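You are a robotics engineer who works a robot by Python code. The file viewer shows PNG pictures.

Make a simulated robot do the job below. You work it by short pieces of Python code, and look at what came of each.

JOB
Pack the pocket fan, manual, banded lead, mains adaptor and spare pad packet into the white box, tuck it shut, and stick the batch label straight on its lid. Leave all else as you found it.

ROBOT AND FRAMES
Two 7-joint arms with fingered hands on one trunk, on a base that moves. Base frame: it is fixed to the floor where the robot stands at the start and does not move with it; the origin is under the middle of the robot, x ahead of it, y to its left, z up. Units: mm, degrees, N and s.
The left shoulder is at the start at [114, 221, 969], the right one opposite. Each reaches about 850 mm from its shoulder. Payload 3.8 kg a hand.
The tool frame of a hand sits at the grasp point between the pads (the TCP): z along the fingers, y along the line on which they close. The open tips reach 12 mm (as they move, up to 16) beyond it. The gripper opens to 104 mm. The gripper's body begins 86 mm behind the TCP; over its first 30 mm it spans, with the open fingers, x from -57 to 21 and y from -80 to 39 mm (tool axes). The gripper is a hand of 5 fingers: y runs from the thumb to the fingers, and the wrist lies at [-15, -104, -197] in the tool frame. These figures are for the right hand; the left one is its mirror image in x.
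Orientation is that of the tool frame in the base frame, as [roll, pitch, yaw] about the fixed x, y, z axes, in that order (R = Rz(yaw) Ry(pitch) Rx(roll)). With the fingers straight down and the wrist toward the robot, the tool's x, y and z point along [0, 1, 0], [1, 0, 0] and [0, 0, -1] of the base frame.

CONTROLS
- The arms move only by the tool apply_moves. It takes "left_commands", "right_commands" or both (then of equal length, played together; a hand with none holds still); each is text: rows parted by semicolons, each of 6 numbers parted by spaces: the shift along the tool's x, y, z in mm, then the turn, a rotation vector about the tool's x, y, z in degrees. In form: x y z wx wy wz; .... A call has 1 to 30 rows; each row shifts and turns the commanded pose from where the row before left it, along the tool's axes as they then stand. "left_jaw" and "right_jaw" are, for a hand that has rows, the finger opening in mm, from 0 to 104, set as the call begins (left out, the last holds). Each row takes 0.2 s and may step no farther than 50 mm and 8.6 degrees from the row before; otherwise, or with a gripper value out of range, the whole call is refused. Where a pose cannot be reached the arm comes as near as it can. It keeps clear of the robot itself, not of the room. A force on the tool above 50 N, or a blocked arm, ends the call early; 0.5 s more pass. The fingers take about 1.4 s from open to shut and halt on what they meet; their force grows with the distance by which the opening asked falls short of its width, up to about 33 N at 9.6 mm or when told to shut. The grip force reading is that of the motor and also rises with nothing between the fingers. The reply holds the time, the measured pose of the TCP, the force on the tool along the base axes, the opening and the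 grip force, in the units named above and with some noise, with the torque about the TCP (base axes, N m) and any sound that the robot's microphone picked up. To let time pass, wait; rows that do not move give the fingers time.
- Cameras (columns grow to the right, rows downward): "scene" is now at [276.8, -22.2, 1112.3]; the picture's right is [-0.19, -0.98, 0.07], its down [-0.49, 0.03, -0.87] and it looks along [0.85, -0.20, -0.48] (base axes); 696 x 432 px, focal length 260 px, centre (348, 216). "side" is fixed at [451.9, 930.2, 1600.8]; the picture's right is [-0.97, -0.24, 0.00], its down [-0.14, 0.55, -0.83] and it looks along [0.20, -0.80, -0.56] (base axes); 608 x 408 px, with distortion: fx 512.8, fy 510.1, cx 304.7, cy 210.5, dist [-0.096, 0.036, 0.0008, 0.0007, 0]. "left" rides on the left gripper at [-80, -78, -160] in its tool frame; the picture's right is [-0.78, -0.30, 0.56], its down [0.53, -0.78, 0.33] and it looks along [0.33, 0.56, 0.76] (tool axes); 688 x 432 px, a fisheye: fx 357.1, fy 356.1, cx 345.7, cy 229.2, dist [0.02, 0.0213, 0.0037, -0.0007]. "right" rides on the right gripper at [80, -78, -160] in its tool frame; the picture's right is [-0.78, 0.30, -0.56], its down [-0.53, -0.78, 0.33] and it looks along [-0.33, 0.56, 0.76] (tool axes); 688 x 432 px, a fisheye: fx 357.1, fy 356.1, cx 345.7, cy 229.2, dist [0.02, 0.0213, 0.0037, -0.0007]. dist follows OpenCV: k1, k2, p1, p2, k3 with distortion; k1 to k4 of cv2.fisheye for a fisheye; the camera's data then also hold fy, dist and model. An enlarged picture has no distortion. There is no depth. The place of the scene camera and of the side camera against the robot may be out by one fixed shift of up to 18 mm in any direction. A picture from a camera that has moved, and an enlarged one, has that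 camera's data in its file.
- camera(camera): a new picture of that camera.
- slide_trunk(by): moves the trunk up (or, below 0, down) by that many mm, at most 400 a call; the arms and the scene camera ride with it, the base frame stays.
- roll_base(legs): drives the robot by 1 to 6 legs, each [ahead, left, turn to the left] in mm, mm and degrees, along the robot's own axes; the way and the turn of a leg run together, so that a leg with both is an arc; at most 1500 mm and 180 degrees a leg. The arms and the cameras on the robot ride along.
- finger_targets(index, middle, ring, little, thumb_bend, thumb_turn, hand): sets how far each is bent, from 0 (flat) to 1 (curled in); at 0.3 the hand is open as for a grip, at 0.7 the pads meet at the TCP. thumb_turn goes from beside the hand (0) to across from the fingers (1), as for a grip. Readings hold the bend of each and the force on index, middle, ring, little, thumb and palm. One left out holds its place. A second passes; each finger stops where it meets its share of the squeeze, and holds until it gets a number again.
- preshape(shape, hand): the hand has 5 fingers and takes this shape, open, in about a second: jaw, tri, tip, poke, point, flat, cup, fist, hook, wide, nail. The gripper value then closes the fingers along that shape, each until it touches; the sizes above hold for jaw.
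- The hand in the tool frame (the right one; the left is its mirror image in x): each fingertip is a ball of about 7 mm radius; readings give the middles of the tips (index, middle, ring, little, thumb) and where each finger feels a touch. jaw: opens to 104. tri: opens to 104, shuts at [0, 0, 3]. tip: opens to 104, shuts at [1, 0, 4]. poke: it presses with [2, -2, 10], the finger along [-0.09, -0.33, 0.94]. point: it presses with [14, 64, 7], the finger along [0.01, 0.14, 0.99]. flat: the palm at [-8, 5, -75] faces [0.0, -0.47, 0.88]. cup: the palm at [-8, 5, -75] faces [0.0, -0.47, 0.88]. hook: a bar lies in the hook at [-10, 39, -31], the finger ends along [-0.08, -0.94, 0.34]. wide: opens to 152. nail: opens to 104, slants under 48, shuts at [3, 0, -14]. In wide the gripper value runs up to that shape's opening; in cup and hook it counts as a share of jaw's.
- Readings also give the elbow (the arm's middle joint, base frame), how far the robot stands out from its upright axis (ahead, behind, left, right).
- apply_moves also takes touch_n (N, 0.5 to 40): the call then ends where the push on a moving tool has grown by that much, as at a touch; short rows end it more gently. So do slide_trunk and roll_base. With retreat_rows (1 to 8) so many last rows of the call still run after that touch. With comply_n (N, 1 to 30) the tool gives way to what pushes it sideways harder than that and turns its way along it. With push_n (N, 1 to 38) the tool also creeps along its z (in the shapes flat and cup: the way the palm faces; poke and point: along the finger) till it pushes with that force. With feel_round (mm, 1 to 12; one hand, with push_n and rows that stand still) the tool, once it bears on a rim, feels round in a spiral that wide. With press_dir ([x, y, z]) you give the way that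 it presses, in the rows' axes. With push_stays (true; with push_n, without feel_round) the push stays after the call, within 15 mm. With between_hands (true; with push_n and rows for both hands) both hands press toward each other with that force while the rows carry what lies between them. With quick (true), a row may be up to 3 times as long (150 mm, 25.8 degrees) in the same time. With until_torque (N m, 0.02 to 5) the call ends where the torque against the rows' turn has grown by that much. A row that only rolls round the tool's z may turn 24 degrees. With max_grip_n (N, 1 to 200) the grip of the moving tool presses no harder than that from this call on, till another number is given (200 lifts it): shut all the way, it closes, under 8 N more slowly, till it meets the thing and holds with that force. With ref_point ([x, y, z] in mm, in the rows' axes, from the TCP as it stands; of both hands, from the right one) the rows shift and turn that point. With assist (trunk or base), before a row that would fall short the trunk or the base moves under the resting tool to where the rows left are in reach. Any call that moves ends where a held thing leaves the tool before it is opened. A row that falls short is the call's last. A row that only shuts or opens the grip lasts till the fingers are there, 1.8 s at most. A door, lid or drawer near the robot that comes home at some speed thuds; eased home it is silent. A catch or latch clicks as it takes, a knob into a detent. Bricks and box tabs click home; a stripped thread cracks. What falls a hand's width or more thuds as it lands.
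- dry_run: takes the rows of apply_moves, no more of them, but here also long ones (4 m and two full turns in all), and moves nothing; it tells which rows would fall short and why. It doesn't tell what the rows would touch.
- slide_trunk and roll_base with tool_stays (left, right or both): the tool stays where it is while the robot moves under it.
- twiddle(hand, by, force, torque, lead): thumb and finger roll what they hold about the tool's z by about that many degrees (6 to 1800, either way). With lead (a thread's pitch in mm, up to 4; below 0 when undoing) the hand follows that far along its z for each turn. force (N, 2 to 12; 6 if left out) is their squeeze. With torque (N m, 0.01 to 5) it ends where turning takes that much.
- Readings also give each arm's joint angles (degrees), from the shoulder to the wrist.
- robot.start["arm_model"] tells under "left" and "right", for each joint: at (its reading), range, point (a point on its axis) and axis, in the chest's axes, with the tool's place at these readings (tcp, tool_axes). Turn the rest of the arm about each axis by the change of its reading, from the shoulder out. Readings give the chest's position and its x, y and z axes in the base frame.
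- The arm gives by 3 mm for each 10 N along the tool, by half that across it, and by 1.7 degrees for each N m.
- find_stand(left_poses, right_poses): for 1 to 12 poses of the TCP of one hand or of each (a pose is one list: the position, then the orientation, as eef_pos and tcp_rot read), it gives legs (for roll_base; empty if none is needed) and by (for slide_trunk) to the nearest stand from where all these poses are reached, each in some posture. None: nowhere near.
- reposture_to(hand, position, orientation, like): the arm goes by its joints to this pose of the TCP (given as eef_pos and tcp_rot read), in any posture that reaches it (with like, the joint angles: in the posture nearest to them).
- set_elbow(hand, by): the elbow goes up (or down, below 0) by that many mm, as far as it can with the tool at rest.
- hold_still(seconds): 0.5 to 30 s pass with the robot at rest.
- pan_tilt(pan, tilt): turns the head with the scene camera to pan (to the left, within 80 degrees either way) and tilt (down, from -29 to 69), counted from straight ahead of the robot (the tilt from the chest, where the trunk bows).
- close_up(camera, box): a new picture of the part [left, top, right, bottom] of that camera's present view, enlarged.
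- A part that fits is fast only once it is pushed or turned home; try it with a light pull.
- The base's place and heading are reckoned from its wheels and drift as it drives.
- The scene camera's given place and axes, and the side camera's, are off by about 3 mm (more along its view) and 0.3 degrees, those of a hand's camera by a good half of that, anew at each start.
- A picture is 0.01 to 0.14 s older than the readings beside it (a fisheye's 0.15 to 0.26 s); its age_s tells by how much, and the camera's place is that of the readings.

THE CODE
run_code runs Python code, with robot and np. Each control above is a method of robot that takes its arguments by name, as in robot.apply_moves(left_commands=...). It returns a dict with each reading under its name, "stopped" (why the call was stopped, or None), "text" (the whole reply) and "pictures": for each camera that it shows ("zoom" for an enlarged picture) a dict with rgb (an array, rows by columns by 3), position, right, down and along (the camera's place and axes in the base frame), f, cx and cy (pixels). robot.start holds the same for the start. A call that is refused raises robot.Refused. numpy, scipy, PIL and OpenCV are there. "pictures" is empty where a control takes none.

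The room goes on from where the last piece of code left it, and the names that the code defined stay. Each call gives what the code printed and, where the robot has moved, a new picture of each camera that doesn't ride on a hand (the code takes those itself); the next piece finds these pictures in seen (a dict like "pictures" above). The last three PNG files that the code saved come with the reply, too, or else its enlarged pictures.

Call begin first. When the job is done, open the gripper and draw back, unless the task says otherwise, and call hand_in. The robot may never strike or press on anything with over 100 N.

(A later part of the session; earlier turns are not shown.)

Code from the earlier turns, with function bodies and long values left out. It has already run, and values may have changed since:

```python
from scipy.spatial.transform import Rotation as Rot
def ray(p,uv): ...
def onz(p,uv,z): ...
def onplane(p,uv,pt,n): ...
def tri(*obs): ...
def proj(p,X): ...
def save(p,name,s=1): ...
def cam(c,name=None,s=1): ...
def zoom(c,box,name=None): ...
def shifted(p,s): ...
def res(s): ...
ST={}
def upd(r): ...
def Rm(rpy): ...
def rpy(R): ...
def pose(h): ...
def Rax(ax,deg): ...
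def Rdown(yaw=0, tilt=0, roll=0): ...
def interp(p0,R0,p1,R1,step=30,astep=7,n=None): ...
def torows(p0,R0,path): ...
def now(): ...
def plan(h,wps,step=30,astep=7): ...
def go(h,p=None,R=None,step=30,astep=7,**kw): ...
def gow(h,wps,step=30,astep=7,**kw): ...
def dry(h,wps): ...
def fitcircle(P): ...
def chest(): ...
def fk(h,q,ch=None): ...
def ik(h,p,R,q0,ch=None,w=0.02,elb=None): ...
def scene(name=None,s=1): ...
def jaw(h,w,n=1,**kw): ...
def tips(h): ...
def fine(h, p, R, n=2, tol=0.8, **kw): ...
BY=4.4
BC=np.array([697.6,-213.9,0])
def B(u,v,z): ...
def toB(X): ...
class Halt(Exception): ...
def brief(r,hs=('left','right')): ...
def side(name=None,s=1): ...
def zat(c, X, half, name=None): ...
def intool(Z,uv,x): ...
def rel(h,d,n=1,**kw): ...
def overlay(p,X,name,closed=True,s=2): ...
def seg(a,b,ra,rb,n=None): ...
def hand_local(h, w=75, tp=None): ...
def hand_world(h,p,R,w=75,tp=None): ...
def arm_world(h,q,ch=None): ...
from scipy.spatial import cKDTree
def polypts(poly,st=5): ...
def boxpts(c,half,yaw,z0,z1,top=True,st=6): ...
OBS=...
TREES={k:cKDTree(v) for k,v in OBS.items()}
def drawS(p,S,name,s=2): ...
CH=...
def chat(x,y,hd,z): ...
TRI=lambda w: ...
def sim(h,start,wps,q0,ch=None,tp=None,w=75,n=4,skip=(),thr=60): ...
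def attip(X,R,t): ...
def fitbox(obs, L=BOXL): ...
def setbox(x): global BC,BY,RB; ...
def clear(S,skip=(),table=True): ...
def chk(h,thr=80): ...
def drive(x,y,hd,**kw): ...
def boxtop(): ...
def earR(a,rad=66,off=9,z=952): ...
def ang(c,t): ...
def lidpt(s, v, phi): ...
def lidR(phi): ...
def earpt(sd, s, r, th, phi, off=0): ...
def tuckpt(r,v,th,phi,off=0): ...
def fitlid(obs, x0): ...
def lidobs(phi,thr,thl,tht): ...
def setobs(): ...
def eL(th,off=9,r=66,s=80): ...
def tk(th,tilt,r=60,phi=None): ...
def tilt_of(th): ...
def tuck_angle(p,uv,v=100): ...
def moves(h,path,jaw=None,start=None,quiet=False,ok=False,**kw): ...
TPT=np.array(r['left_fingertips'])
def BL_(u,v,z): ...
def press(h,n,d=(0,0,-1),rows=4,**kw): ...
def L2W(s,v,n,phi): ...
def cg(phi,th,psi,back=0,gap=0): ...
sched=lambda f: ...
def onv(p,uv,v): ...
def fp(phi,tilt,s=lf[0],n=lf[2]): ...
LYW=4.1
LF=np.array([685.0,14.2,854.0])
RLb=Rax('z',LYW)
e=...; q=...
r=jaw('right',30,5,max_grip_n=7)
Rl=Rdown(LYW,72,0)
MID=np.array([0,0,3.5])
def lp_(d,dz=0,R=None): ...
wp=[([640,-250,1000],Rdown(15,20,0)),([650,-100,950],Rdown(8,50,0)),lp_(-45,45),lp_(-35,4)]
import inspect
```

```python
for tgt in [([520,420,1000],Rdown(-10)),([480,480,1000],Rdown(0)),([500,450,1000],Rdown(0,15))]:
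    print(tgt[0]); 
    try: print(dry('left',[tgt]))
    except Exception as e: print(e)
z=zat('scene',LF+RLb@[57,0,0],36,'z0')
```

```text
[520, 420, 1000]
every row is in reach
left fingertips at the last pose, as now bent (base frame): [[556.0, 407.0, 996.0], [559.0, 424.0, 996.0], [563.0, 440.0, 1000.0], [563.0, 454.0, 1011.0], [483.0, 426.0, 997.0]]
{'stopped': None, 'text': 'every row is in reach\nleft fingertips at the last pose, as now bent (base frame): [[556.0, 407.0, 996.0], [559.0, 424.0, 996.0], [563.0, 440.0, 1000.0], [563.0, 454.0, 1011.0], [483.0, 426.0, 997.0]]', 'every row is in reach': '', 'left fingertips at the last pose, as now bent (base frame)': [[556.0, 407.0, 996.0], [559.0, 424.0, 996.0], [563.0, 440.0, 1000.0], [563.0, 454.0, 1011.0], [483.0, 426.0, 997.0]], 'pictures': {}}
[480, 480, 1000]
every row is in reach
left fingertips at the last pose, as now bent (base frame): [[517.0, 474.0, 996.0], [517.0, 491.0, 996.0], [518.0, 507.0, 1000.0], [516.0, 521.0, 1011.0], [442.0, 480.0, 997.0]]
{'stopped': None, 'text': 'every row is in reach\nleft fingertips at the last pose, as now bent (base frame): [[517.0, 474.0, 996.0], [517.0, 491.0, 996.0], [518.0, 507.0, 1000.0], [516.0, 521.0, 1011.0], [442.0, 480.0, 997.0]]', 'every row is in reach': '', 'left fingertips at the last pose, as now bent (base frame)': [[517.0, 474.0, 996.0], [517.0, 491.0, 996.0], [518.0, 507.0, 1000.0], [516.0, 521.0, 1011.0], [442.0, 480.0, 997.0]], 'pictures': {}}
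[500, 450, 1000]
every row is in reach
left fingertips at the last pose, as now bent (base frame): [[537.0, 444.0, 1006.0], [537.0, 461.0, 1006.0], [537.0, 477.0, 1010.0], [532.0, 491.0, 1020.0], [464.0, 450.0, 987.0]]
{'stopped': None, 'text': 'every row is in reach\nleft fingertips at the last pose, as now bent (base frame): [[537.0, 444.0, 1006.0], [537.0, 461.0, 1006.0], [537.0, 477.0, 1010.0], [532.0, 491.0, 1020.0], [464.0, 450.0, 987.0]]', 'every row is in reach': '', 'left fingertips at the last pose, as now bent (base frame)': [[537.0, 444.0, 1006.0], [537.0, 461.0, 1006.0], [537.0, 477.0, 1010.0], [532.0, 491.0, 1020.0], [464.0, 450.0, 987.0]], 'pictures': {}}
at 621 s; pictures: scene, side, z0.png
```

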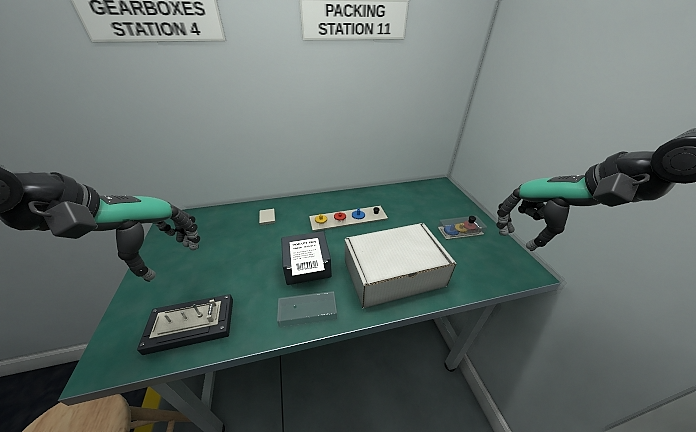

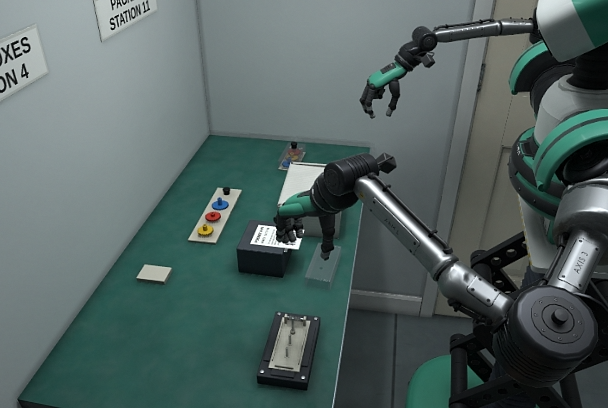

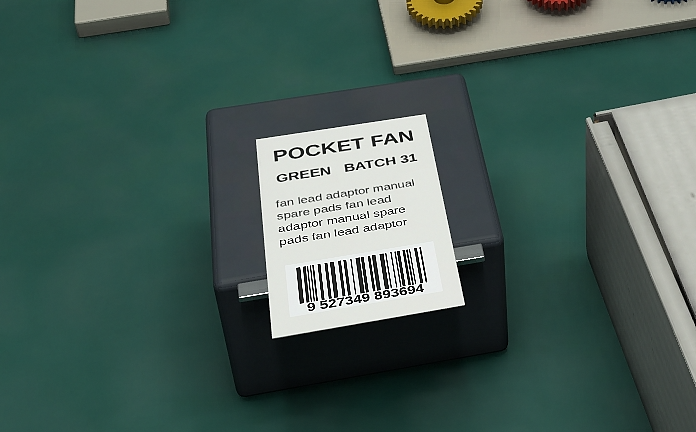

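```python
for tgt in [([520,420,1000],Rdown(-10)),([540,450,950],Rdown(0)),([500,480,900],Rdown(0,15)),([560,500,930],Rdown(5,15))]:
    sim('left',pose('left'),[tgt],ST['left_joint angles'],tp=ST['left_fingertips'],thr=120)
wp=[([640,-250,1000],Rdown(15,20,0)),([650,-100,950],Rdown(8,50,0)),lp_(-45,45),lp_(-35,4),lp_(11)]
sim('right',pose('right'),wp,ST['right_joint angles'],tp=TRI(30),thr=60)
```

```text
[ 520.  420. 1000.] err 0.0 q [ 48. 114. -57. 124.  95. -35.   6.] elb [ 109.  497. 1295.] {}
[540. 450. 950.] err 0.0 q [ 41. 108. -57. 118.  78. -31.  24.] elb [ 136.  506. 1278.] {'h.jig': 117}
[500. 480. 900.] err 0.0 q [  75.  115. -104.  120.   42.   -8.   42.] elb [  70.  497. 1240.] {'h.jig': 92, 'h.table': 115}
[560. 500. 930.] err 0.0 q [ 57. 107. -82. 114.  44. -14.  52.] elb [ 119.  508. 1253.] {'h.jig': 115}
[ 640. -250. 1000.] err 0.0 q [ 45.  84. -51. 127.  40. -38.  49.] elb [ 225. -508. 1185.] {}
[ 650. -100.  950.] err 0.0 q [ 23.  48. -56. 123. -45. -53.  88.] elb [ 259. -422. 1019.] {'h.lid': 54, 'h.box': 54}
[637.  11. 900.] err 0.0 q [ 24.  22. -71.  92. -90. -68. 111.] elb [ 277. -303.  953.] {'h.lid': 54, 'h.box': 48}
[647.  11. 859.] err 0.0 q [ 25.  18. -73.  81. -93. -69. 119.] elb [ 282. -285.  950.] {'h.disp': 51, 'h.cover': 17, 'h.table': 44}
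[693.  15. 855.] err 0.0 q [ 30.  14. -72.  71. -92. -67. 124.] elb [ 306. -262.  957.] {'h.disp': 15, 'h.cover': 13, 'h.table': 22}
at 621 s; pictures: none, as the robot has not moved
```

```python
gow('left',[([560,470,950],Rdown(0,10))],step=25)
gow('right',wp[:3],step=25,astep=5)
print(ST['right_joint angles'],ST['right_elbow']); chk('right')
pr=cam('right','r0')
```

```text
left pos [559.9, 468.8, 949.8] rot [170.0, -0.3, 90.1] F [-0.1, -0.6, 0.0] w 59.7 ff [0.0, 0.0, 0.0, 0.1, 0.1, 0.1] elb [136.3, 504.7, 1287.4] q [35.9, 110.3, -58.5, 116.8, 66.6, -15.4, 34.4]
right pos [634.2, 8.3, 900.3] rot [108.0, 0.2, 94.1] F [-0.2, 0.4, -1.0] w 31.2 ff [0.1, 0.1, 0.1, 0.1, 0.0, 0.1] elb [267.7, -304.6, 950.4] q [22.4, 22.3, -69.7, 92.8, -91.1, -66.8, 111.0]
[22.4, 22.3, -69.7, 92.8, -91.1, -66.8, 111.0] [267.7, -304.6, 950.4]
right hand {'disp': 75, 'cover': 60} arm {}
at 628 s; pictures: scene, side, r0.png
```

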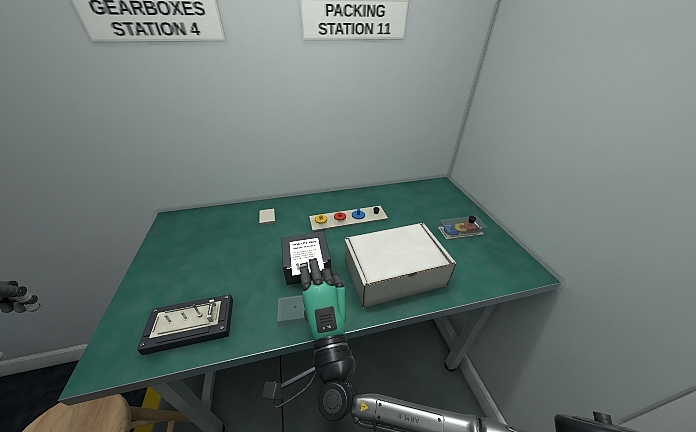

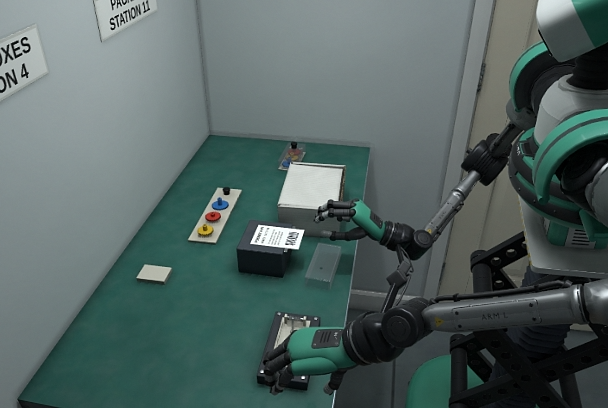

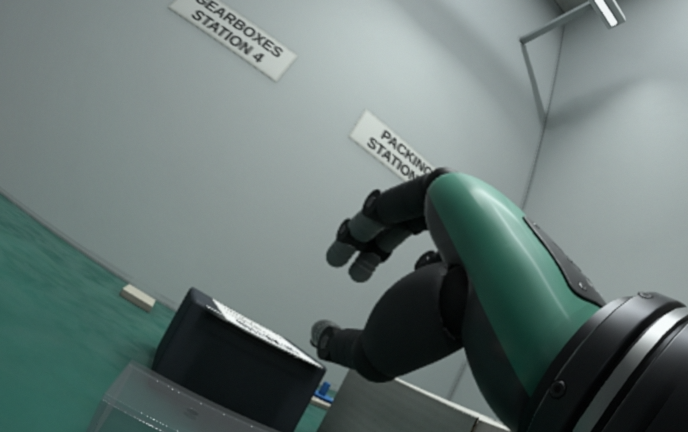

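```python
gow('right',[lp_(-35,4)],step=8,touch_n=4)
fine('right',*lp_(-35,4),n=1)
chk('right')
pr=cam('right','r0')
zs=zat('side',LF+RLb@[-20,0,0],34,'z1')
zr=zat('right',LF+RLb@[-10,0,0],90,'z2')
print(tips('right'))
```

```text
right pos [648.3, 14.6, 859.3] rot [108.1, -0.2, 94.3] F [0.4, -0.2, -0.7] w 31.2 ff [0.0, 0.0, 0.0, 0.0, 0.1, 0.0] elb [281.8, -280.4, 945.1] q [23.9, 17.7, -71.1, 80.6, -94.4, -68.3, 119.4]
right at [646.2, 11.5, 858.4] [108.1, -0.2, 94.3] F [-0.1, -0.4, 0.6]
right hand {'lid': 78, 'box': 66, 'disp': 51, 'cover': 17, 'table': 43} arm {}
[[656.05  21.5  878.23]
 [657.3    3.14 878.1 ]
 [594.36 -18.11 868.78]
 [588.06 -29.42 870.44]
 [642.47  11.9  835.2 ]]
at 631 s; pictures: scene, side, r0.png, z1.png, z2.png
```

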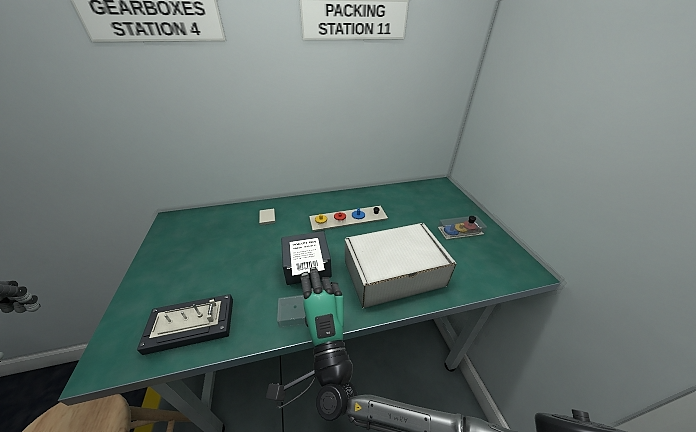

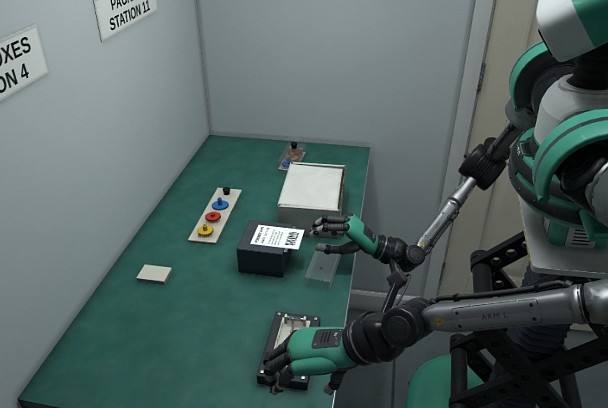

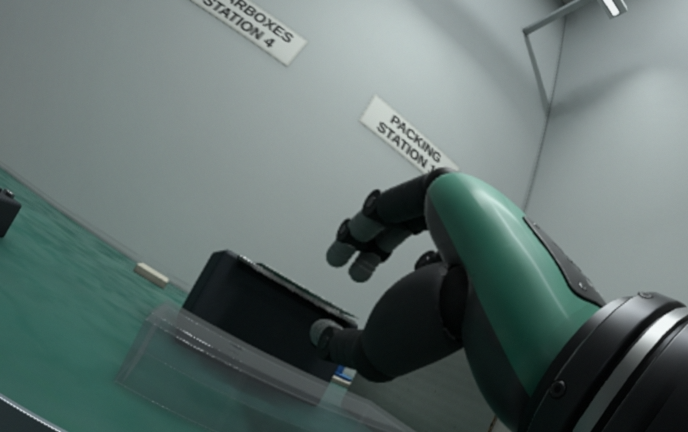

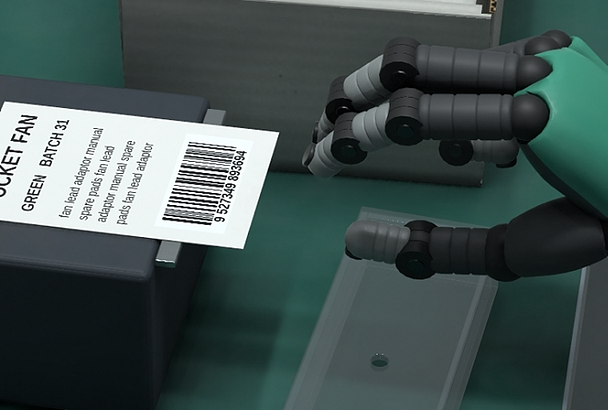

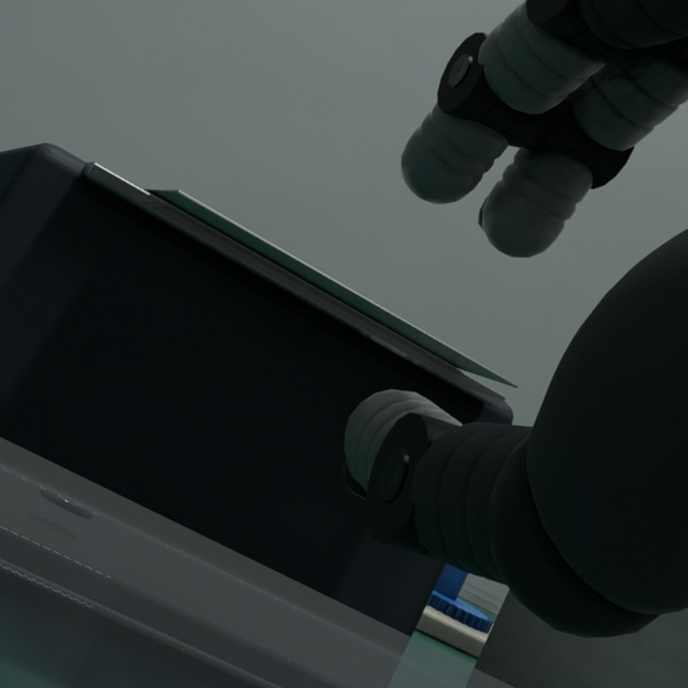

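```python
FLc=LF+RLb@[0,38,0]; FRc=LF+RLb@[0,-38,0]
print(proj(zr,np.array([FLc,FRc])), proj(zs,np.array([FLc,FRc])))
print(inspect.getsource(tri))
print(tri([(zr,(178,191)),(zs,(245,249))]), tri([(zr,(517,386)),(zs,(279,132))]))
print(FLc,FRc)
print(proj(zr,tips('right')),proj(zs,tips('right')))
```

```text
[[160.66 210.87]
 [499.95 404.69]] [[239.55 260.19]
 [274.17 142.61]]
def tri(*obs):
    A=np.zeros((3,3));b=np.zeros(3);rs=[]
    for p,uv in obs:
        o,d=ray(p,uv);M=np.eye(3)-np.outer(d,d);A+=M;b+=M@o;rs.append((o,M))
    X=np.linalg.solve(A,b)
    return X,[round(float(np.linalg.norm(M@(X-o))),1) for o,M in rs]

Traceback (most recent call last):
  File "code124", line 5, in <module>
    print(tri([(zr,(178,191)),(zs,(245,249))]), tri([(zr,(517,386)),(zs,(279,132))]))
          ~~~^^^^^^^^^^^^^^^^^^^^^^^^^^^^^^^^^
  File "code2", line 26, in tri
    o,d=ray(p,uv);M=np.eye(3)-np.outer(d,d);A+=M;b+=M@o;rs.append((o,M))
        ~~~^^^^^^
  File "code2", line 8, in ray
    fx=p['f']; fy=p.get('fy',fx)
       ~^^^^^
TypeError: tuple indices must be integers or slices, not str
at 631 s; pictures: none, as the robot has not moved
```

```python
print(tri((zr,(178,191)),(zs,(245,249))), tri((zr,(517,386)),(zs,(279,132))))
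print(FLc,FRc)
print(proj(zr,tips('right')),proj(zs,tips('right')))
```

```text
(array([680.52,  51.2 , 858.53]), [0.4, 0.4]) (array([686.11, -24.67, 858.65]), [0.2, 0.2])
[682.28  52.1  854.  ] [687.72 -23.7  854.  ]
[[422.94 171.98]
 [508.19 226.94]
 [814.8  375.43]
 [918.72 410.49]
 [373.62 454.6 ]] [[325.81 172.05]
 [333.55 143.99]
 [503.05 154.88]
 [524.32 137.02]
 [364.35 250.57]]
at 631 s; pictures: none, as the robot has not moved
```

```python
gow('right',[lp_(-10,2),lp_(10,1)],step=6,touch_n=3)
print(lp_(11,1)[0])
chk('right'); print(tips('right'))
zs=zat('side',LF+RLb@[0,0,0],34,'z1')
zr=zat('right',LF+RLb@[10,0,0],90,'z2')
zc=zat('scene',LF+RLb@[20,0,0],36,'z3')
```

```text
right pos [691.9, 13.9, 856.0] rot [107.7, 0.4, 93.8] F [0.2, 0.0, -0.7] w 31.2 ff [0.0, 0.1, 0.0, 0.0, 0.0, 0.1] elb [303.0, -263.8, 951.9] q [28.4, 13.8, -69.8, 71.7, -94.1, -65.9, 123.1]
[692.65  14.75 856.08]
right hand {'lid': 71, 'box': 60, 'disp': 16, 'cover': 13, 'table': 22} arm {'cover': 78}
[[701.69  24.01 875.8 ]
 [702.78   5.64 875.87]
 [639.72 -15.15 866.27]
 [633.32 -26.39 867.99]
 [688.35  14.1  832.77]]
at 633 s; pictures: scene, side, z1.png, z2.png, z3.png
```

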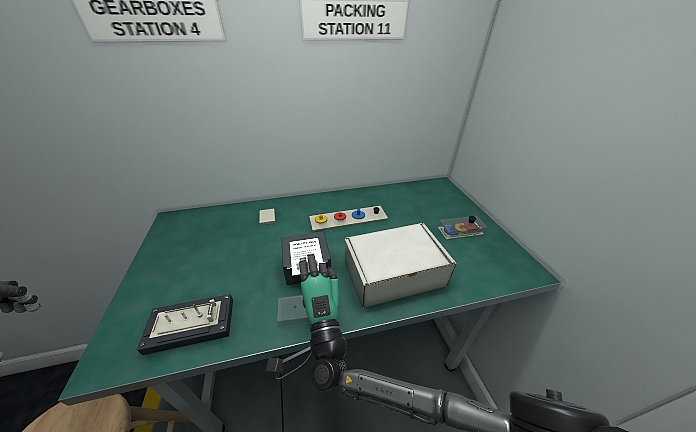

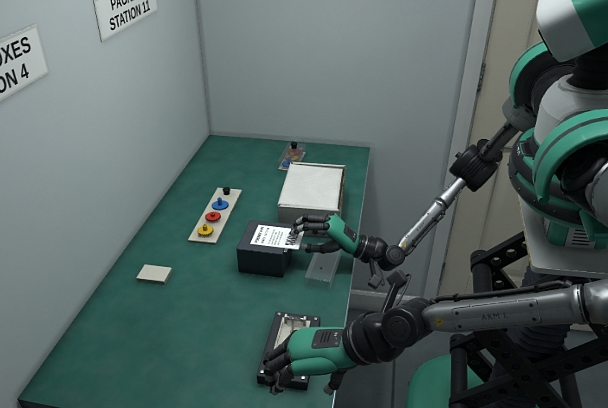

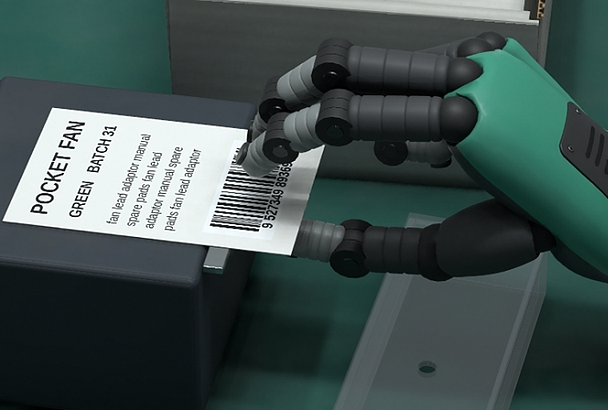

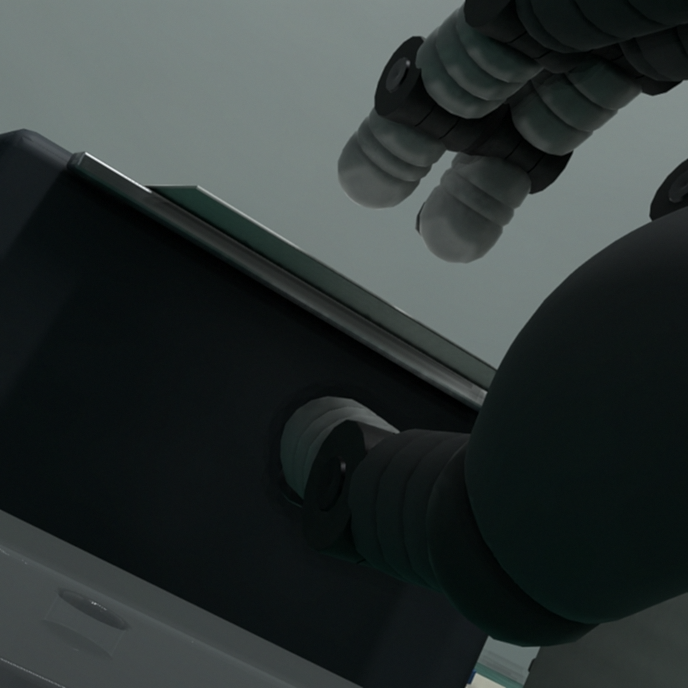

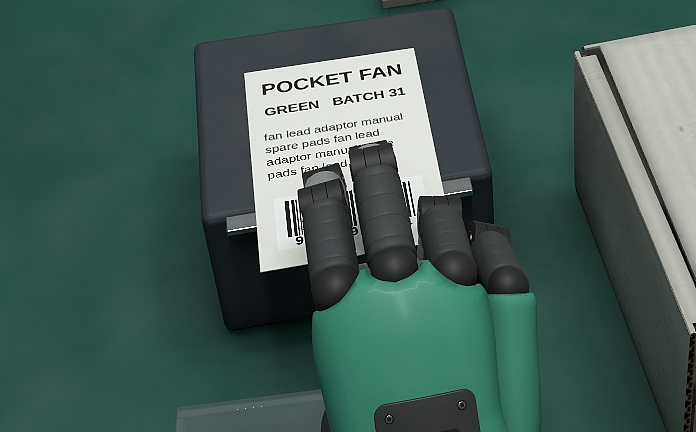

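```python
rel('right',[2.0,0.1,0.3],1)
jaw('right',8,3,max_grip_n=7); brief(ST if False else robot.hold_still(seconds=0.5),'right')
upd(robot.hold_still(seconds=0.5))
print(tips('right'))
zr=zat('right',LF+RLb@[10,0,0],60,'z2')
zs=zat('side',LF+RLb@[0,0,0],34,'z1')
```

```text
right pos [694.2, 14.1, 856.6] rot [107.7, 0.4, 93.8] F [0.0, -0.1, 0.2] w 31.2 ff [0.0, 0.0, 0.0, 0.0, 0.0, 0.0] elb [305.4, -258.4, 954.2] q [28.6, 13.7, -69.7, 71.4, -94.0, -65.7, 123.2]
right pos [694.1, 14.2, 856.5] rot [107.6, 0.4, 93.7] F [0.7, 0.0, 0.1] w 6.4 ff [0.0, 0.0, 0.1, 0.0, 0.0, 0.0] elb [305.4, -258.4, 954.2] q [28.6, 13.7, -69.7, 71.4, -94.0, -65.7, 123.2]
[[700.81  22.52 866.01]
 [702.12   5.17 866.07]
 [640.29 -14.16 867.15]
 [635.25 -25.1  867.68]
 [693.21  14.16 844.09]]
at 637 s; pictures: scene, side, z2.png, z1.png
```

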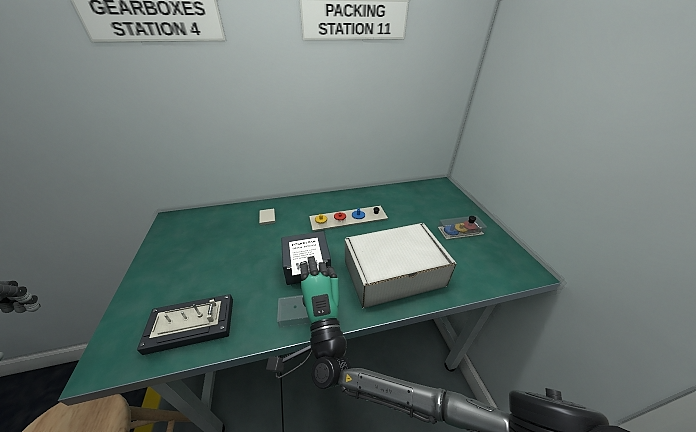

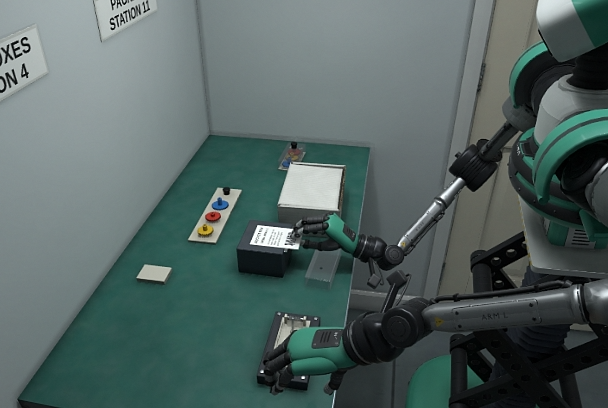

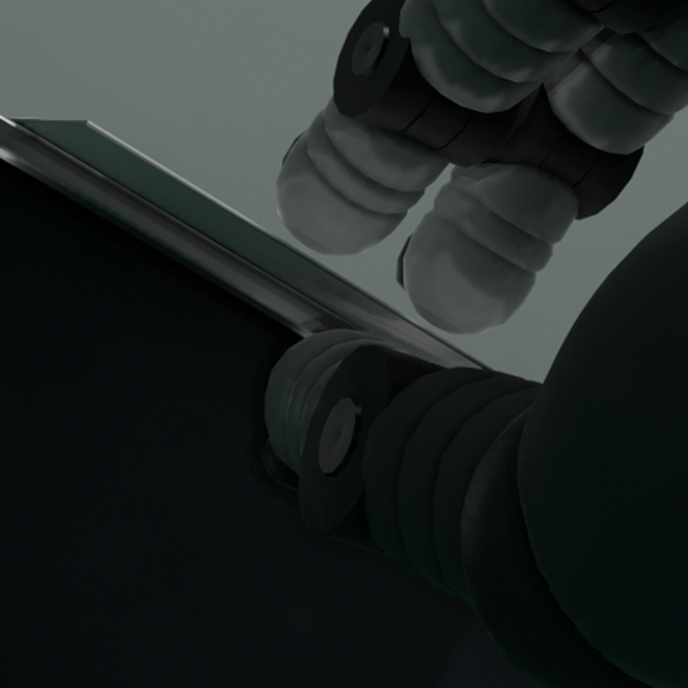

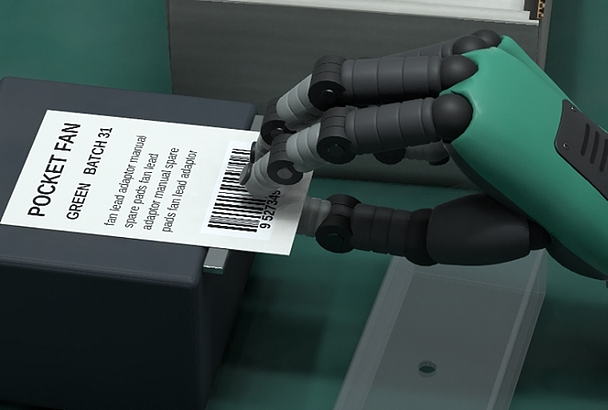

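```python
r=jaw('right',0,4,max_grip_n=7); r=upd(robot.hold_still(seconds=0.5)); print('\n'.join(l for l in r['text'].split('\n') if l.startswith('right') or 'sound' in l))
print(tips('right'))
zr=zat('right',LF+RLb@[10,0,0],90,'z2')
zs=zat('side',LF+RLb@[20,0,0],34,'z1')
zc=zat('scene',LF+RLb@[40,0,0],36,'z3')
```

```text
right_eef_pos: [694.0, 14.3, 856.9]
right_tcp_rot: [107.6, 0.4, 93.8]
right_contact_force: [0.3, -0.2, 1.6]
right_mean force: [0.42, 0.13, 1.19]
right_wrist_torque: [0.0, -0.05, 0.03]
right_gripper_width: 0.0
right_finger_force: 7.5
right_shape: tri
right_bend: [0.7, 0.71, 1.0, 1.0, 0.7, 1.0]
right_finger forces: [4.9, 3.0, 0.1, 0.0, 6.6, 0.0]
right_fingertips: [[8.4, 5.2, 4.8], [-9.3, 4.1, 4.3], [-24.6, -5.9, -65.4], [-35.8, -5.8, -70.2], [-0.4, -6.2, 3.2]]
right_touch: [[8.3, -0.2, 5.9], [-8.9, 0.7, 5.2], -, -, [0.2, -2.1, 0.7]]
right_joint angles: [28.6, 13.7, -69.8, 71.4, -94.0, -65.7, 123.2]
right_elbow: [305.4, -258.4, 954.2]
[[699.58  23.11 860.35]
 [699.94   5.39 859.57]
 [631.64 -14.4  871.22]
 [627.85 -25.86 872.85]
 [695.2   13.93 850.03]]
at 639 s; pictures: scene, side, z2.png, z1.png, z3.png
```

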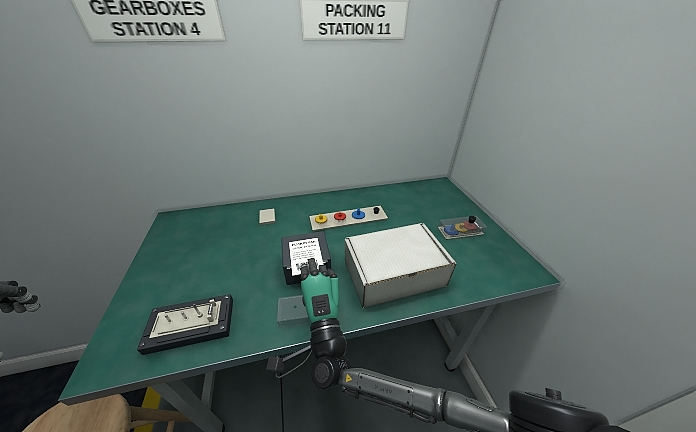

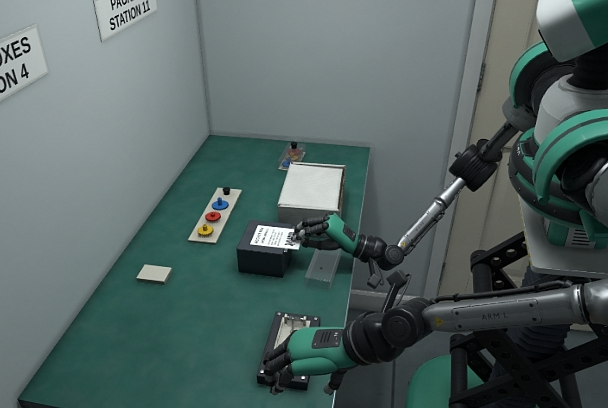

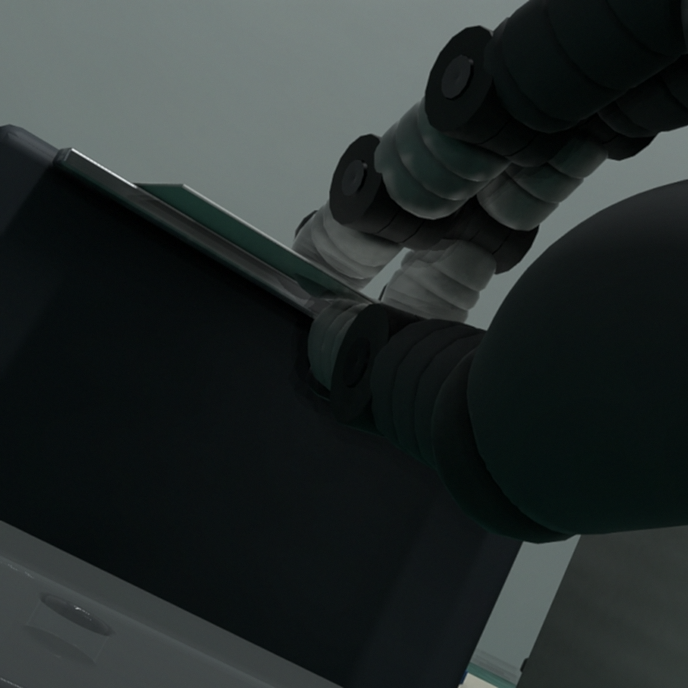

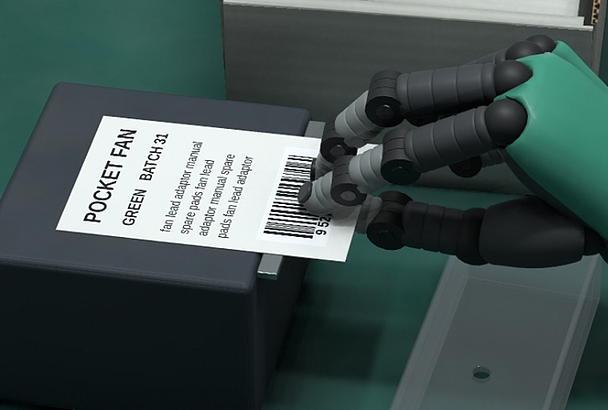

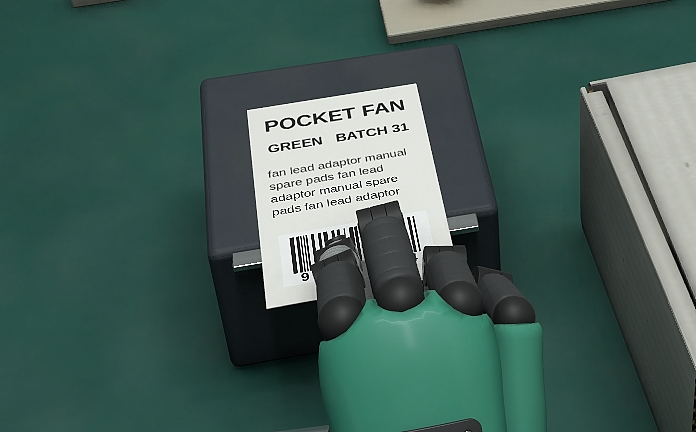

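```python
r=rel('right',RLb@[-3,0,8],4,touch_n=6,ok=True)
r=upd(robot.hold_still(seconds=0.5)); print(r['right_mean force'],r['right_finger forces'],r.get('right_touch'))
zs=zat('side',LF+RLb@[20,0,0],34,'z1')
zr=zat('right',LF+RLb@[10,0,0],90,'z2')
```

```text
right pos [690.5, 13.6, 864.6] rot [107.7, 0.3, 93.8] F [0.2, -0.5, 0.8] w 0.0 ff [3.9, 2.4, 0.0, 0.0, 6.2, 0.1] elb [305.3, -268.7, 953.1] q [28.2, 14.6, -69.4, 73.9, -93.4, -65.3, 121.6]
[0.15, -0.16, 0.51] [3.8, 2.5, 0.1, 0.0, 6.1, 0.1] [[8.8, -0.1, 5.8], [-9.4, -1.1, 5.4], None, None, [0.3, -1.9, 2.0]]
at 641 s; pictures: scene, side, z1.png, z2.png
```

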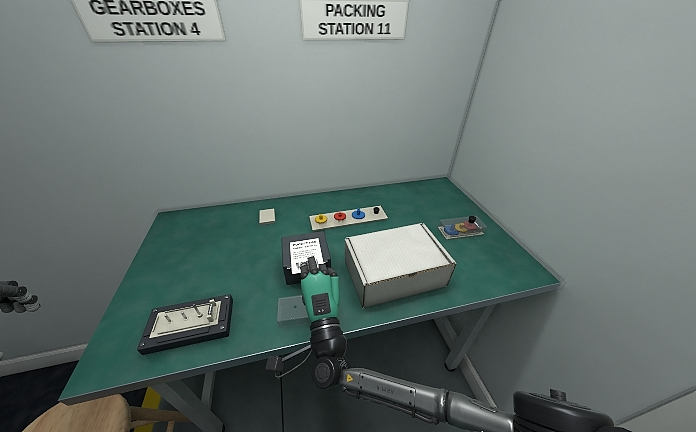

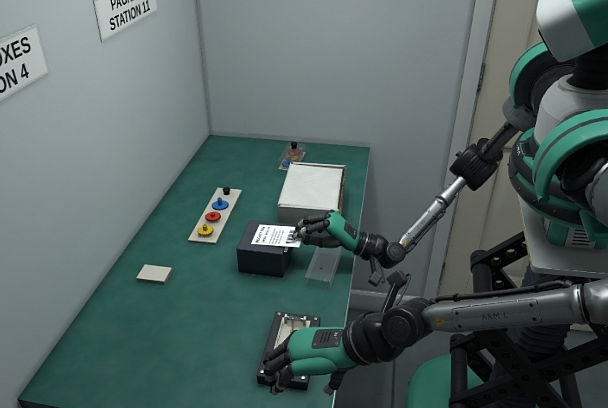

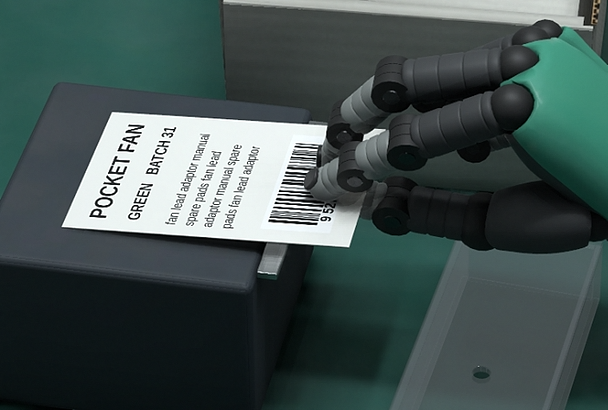

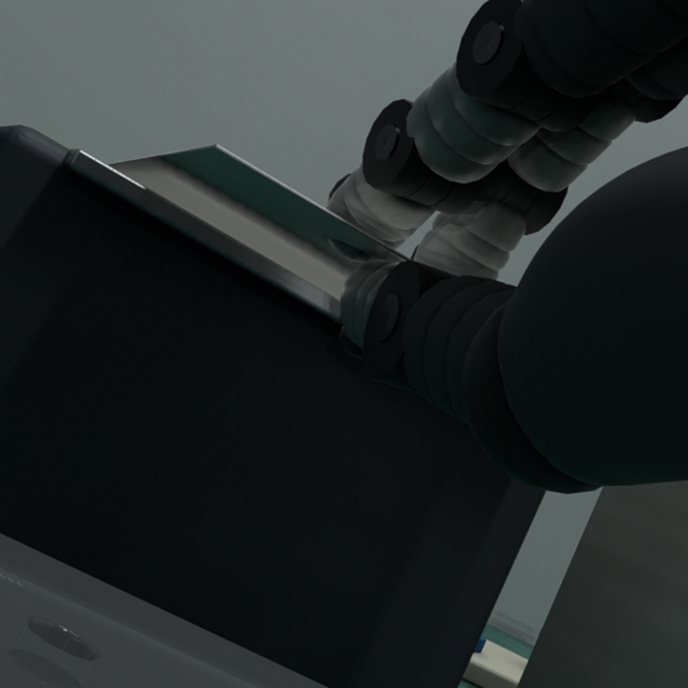

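```python
r=rel('right',RLb@[-4,0,30],6,touch_n=6)
r=rel('right',RLb@[-4,0,45],6)
r=upd(robot.hold_still(seconds=0.5)); print(r['right_mean force'],r['right_finger forces'],r.get('right_touch'))
P=pose('right')[0]
zs=zat('side',P+[40,0,-10],40,'z1')
zr=zat('right',P+[40,0,-10],130,'z2')
zc=zat('scene',P+[50,0,-10],40,'z3')
```

```text
right pos [686.8, 14.5, 895.1] rot [107.8, 0.3, 93.8] F [0.6, -1.3, -0.2] w 0.0 ff [3.3, 2.7, 0.1, 0.1, 6.0, 0.0] elb [298.0, -277.9, 956.0] q [27.4, 17.3, -67.6, 82.2, -90.9, -63.5, 115.5]
right pos [681.6, 14.3, 939.3] rot [107.7, 0.4, 93.8] F [-0.2, 0.3, 0.5] w 0.0 ff [3.5, 2.7, 0.0, 0.0, 6.2, 0.0] elb [298.5, -291.6, 960.4] q [27.6, 20.0, -66.0, 92.1, -85.8, -62.0, 107.0]
[0.21, -0.44, 0.26] [3.4, 2.7, 0.0, 0.1, 6.1, 0.0] [[8.5, -1.2, 4.3], [-8.4, -0.5, 3.3], None, None, [0.0, -0.9, 3.5]]
at 645 s; pictures: scene, side, z1.png, z2.png, z3.png
```

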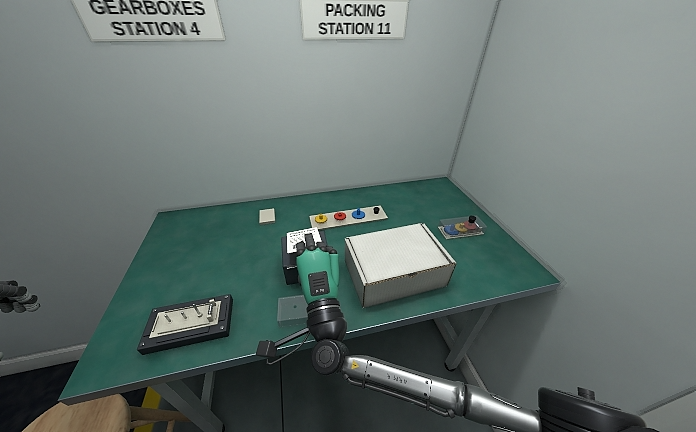

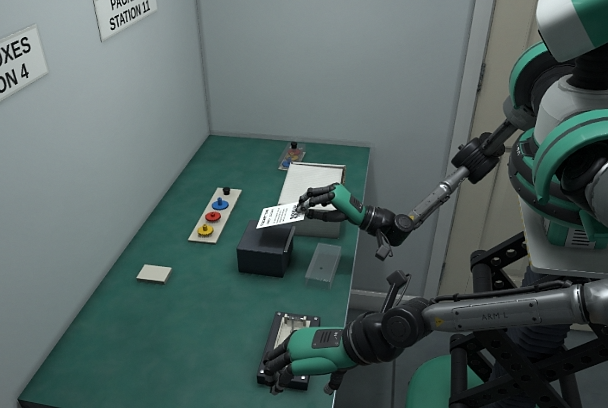

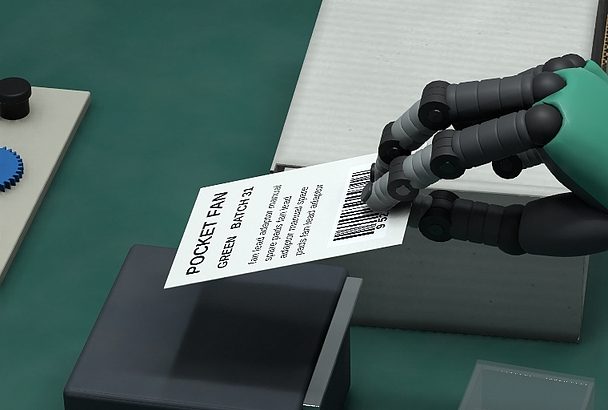

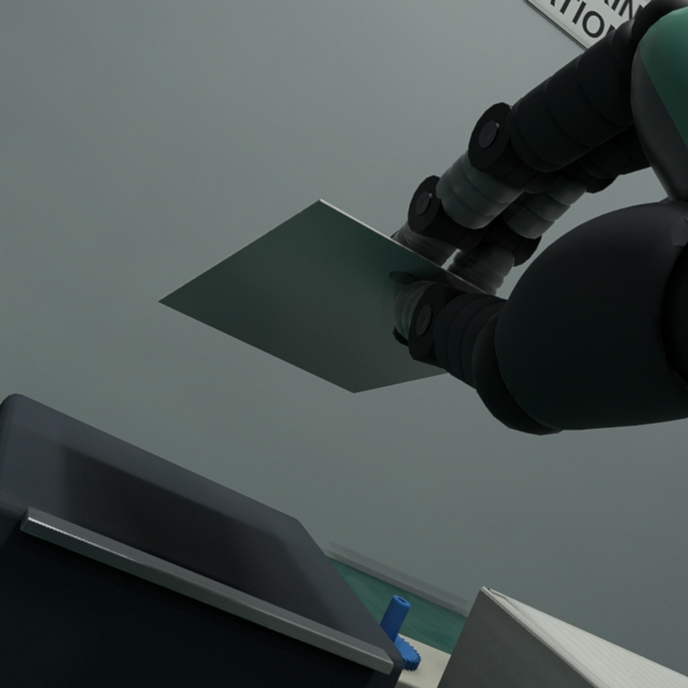

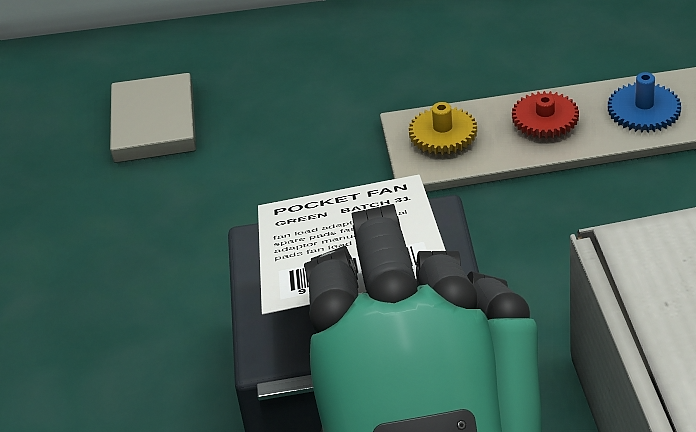

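```python
from scipy.optimize import least_squares
LC={'FL':(0,38,0),'FR':(0,-38,0),'BR':(114,-38,0),'BL':(114,38,0)}  # label frame: origin front edge centre, x toward the far edge
def fitlabel(obs,x0,w=None):
    def res(x):
        R=Rot.from_euler('xyz',x[3:],degrees=True).as_matrix(); out=[]
        for p,k,uv in obs:
            X=x[:3]+R@np.array(LC[k]); o,d=ray(p,uv); e=(X-o)-d*((X-o)@d); out+=list(e)
        return np.array(out)
    s=least_squares(res,x0); print('label',s.x.round(1),'res',np.linalg.norm(s.fun.reshape(-1,3),axis=1).round(1)); return s.x
obs=[(zs,'BL',(164,289)),(zs,'BR',(201,187)),(zs,'FL',(402,244)),(zr,'FL',(321,200)),(zr,'BL',(159,301)),(zr,'BR',(355,392)),(zc,'BL',(258,205)),(zc,'BR',(419,175)),(zc,'FL',(262,314))]
x=fitlabel(obs,[675,14,942,0,18,4])
P,R=pose('right'); RL=Rot.from_euler('xyz',x[3:],degrees=True).as_matrix()
LT=(R.T@(x[:3]-P),R.T@RL); print(LT[0].round(1),LT[1].round(3))
for sub in (obs[:3]+obs[6:],obs[3:]): fitlabel(sub,x)
```

```text
label [672.4  13.6 944.7  -2.8  19.2   4.4] res [1.4 1.7 1.1 1.2 1.1 1.2 0.6 1.1 0.6]
[ -0.6   1.  -10.9] [[ 0.01  1.    0.05]
 [-0.03 -0.05  1.  ]
 [ 1.   -0.01  0.03]]
label [672.   13.3 945.5  -2.7  19.3   4.3] res [0.7 1.1 0.9 0.7 1.4 0.5]
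label [672.8  13.8 943.9  -2.7  19.2   4.6] res [0.6 0.5 0.7 0.7 0.7 0.7]
at 645 s; pictures: none, as the robot has not moved
```

```python
print(TPT)
def lidz(u): return 871-4*(76-u)/147
def labpose(ufar,v,h,pitch,dyaw=0):
    # hand pose that puts the label's far edge at box (ufar,v), h above the lid
    RLw=Rax('z',BY+dyaw)@Rax('y',pitch)
    far=B(ufar,v,lidz(ufar)+h); org=far-RLw@[114,0,0]
    Rh=RLw@LT[1].T; return org-Rh@LT[0],Rh
for pit in (19,15):
    T=labpose(58,0,0,pit); print(T[0].round(1),rpy(T[1]))
    sim('right',pose('right'),[labpose(58,120,50,19),labpose(58,0,50,19),T],ST['right_joint angles'],tp=ST['right_fingertips'],thr=60)
print(robot.start['arm_model']['right'])
```

```text
[[-14.4  66.9  -1.5]
 [  9.3  -7.7 -52.8]
 [ 25.3 -10.2 -56.3]
 [ 36.1  -9.5 -62.1]
 [-19.5  32.7 -27.1]]
[ 665.9 -214.6  903.4] [107.47  -2.26  95.29]
[651. -96. 953.] err 0.0 q [ 22.  42. -62. 109. -84. -62. 116.] elb [ 257. -395.  993.] {'h.box': 59}
[ 666. -215.  953.] err 0.0 q [ 20.  59. -58. 109. -85. -60. 134.] elb [ 237. -458. 1053.] {'h.box': 58}
[ 666. -215.  903.] err 0.0 q [ 20.  54. -61.  99. -91. -62. 140.] elb [ 241. -440. 1031.] {'h.lid': 12, 'h.box': 11}
[ 663.8 -214.9  896.5] [103.47  -2.37  95.45]
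[651. -96. 953.] err 0.0 q [ 22.  42. -62. 109. -84. -62. 116.] elb [ 257. -395.  993.] {'h.box': 59}
[ 666. -215.  953.] err 0.0 q [ 20.  59. -58. 109. -85. -60. 134.] elb [ 237. -458. 1053.] {'h.box': 58}
[ 664. -215.  897.] err 0.0 q [ 20.  51. -63.  94. -96. -66. 144.] elb [ 244. -431. 1022.] {'h.lid': 3, 'h.box': 2}
{'at': [66.06, 121.29, -16.44, 117.34, 115.43, -70.14, 16.18], 'range': [[-66.0, 170.0], [-23.0, 147.0], [-147.0, 147.0], [2.0, 144.0], [-164.0, 164.0], [-115.0, 115.0], [-172.0, 172.0]], 'point': [[39.6, -152.0, 0.2], [39.6, -221.0, 0.2], [-2.0, -295.9, 18.6], [-81.0, -474.9, 84.7], [-5.4, -471.9, 163.3], [164.1, -413.5, 296.0], [211.0, -413.5, 267.4]], 'axis': [[0.0, -1.0, 0.0001], [-0.4056, -0.0001, -0.9141], [-0.4748, -0.8545, 0.2107], [-0.6344, 0.4982, 0.591], [0.7599, 0.2619, 0.5949], [0.1446, -0.9604, 0.2381], [0.8542, -0.0004, -0.52]], 'slides': [False, False, False, False, False, False, False], 'tcp': [334.0, -398.5, 151.2], 'tool_axes': [[0.0004, 1.0, -0.0001], [0.9293, -0.0003, 0.3692], [0.3692, -0.0002, -0.9293]]}
at 645 s; pictures: none, as the robot has not moved
```

```python
from scipy.spatial import cKDTree
T=labpose(58,0,0,19)
qr,e,_=ik('right',T[0],T[1],np.array([20,54,-61,99,-91,-62,140.]))
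SR=np.vstack([hand_world('right',T[0],T[1],30,ST['right_fingertips']),arm_world('right',qr)])
def gap(A,Bb): return float((np.linalg.norm(A[:,None,:3]-Bb[None,:,:3],axis=2)-A[:,None,3]-Bb[None,:,3]).min())
for yaw in (-40,-55,-70,-85):
  for t in (5,15,25,35):
    R=Rdown(yaw,t); p=attip(B(50,10,881),R,TPT[0])
    q,e,P=ik('left',p,R,np.array([60,40,-50,60,60,-40,20.]))
    SL=np.vstack([hand_world('left',p,R,30,TPT),arm_world('left',q)])
    c=clear(hand_world('left',p,R,30,TPT))
    print(yaw,t,'err %.1f'%e,q.round(),'gap %.0f'%gap(SL,SR),{k:v for k,v in c.items() if v<40})
```

```text
-40 5 err 0.0 [ 64.   2. -71.  64.  42. -51.  21.] gap 46 {'lid': 3, 'box': 21}
-40 15 err 0.0 [ 56.   6. -68.  70.  30. -41.  25.] gap 46 {'lid': 3, 'box': 21}
-40 25 err 0.0 [ 46.   6. -61.  72.  18. -31.  24.] gap 47 {'lid': 3, 'box': 16}
-40 35 err 0.0 [ 35.   1. -49.  69.  12. -18.  12.] gap 32 {'lid': -12, 'box': 1}
-55 5 err 0.0 [ 66.   0. -67.  54.  61. -48. -11.] gap 56 {'lid': 3, 'box': 21}
-55 15 err 0.0 [ 61.   6. -68.  60.  62. -36. -13.] gap 56 {'lid': 3, 'box': 21}
-55 25 err 0.0 [ 56.   8. -67.  61.  68. -23. -21.] gap 57 {'lid': 3, 'box': 7}
-55 35 err 0.1 [ 44.   3. -51.  57.  84. -20. -55.] gap 60 {'lid': -12, 'box': -8}
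-70 5 err 0.1 [ 69. -11. -53.  29.  73. -54. -49.] gap 65 {'lid': 3, 'box': 21}
-70 15 err 0.1 [ 62.  -6. -50.  37.  79. -48. -56.] gap 66 {'lid': 3, 'box': 21}
-70 25 err 0.1 [ 56.  -6. -42.  36.  86. -45. -71.] gap 68 {'lid': 3, 'box': 5}
-70 35 err 0.1 [ 54. -10. -27.  27.  93. -47. -92.] gap 68 {'lid': -8, 'box': -10, 'disp': 26}
-85 5 err 23.5 [ 75. -17. -42.  11.  75. -57. -75.] gap 71 {'lid': 3, 'box': 21}
-85 15 err 22.4 [ 71. -15. -36.  11.  82. -56. -85.] gap 72 {'lid': 3, 'box': 21}
-85 25 err 25.6 [ 67. -14. -30.  11.  87. -55. -95.] gap 72 {'lid': 3, 'box': 5}
-85 35 err 33.0 [  64.  -13.  -24.   11.   94.  -55. -104.] gap 73 {'lid': -8, 'box': -10, 'disp': 24}
at 645 s; pictures: none, as the robot has not moved
```

```python
gow('right',[labpose(58,150,60,19),labpose(58,0,55,19)],step=15,astep=3)
gow('right',[labpose(58,0,22,19)],step=6)
r=upd(robot.hold_still(seconds=0.5)); print(r['right_finger forces'],r.get('right_touch')); chk('right')
zs=zat('side',B(0,0,880),36,'z1')
zr=zat('right',B(10,0,895),130,'z2')
zc=zat('scene',B(0,0,870),48,'z3')
```

```text
right pos [665.0, -215.1, 959.4] rot [107.7, -2.2, 95.4] F [0.4, 0.5, -0.1] w 0.0 ff [3.6, 2.4, 0.1, 0.0, 5.8, 0.0] elb [233.5, -460.4, 1053.5] q [18.4, 59.7, -56.0, 110.2, -84.4, -58.8, 133.0]
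right pos [665.3, -216.2, 923.8] rot [107.7, -2.2, 95.4] F [0.4, 0.1, 0.5] w 0.0 ff [3.5, 2.6, 0.1, 0.0, 6.0, 0.1] elb [235.0, -447.0, 1038.1] q [19.3, 56.1, -59.5, 103.6, -88.6, -60.8, 137.1]
[3.4, 3.0, 0.0, 0.1, 6.3, 0.0] [[7.9, -1.1, 4.0], [-9.0, -0.1, 4.0], None, None, [0.0, -1.0, 3.1]]
right hand {'lid': 32, 'box': 31} arm {}
at 651 s; pictures: scene, side, z1.png, z2.png, z3.png
```

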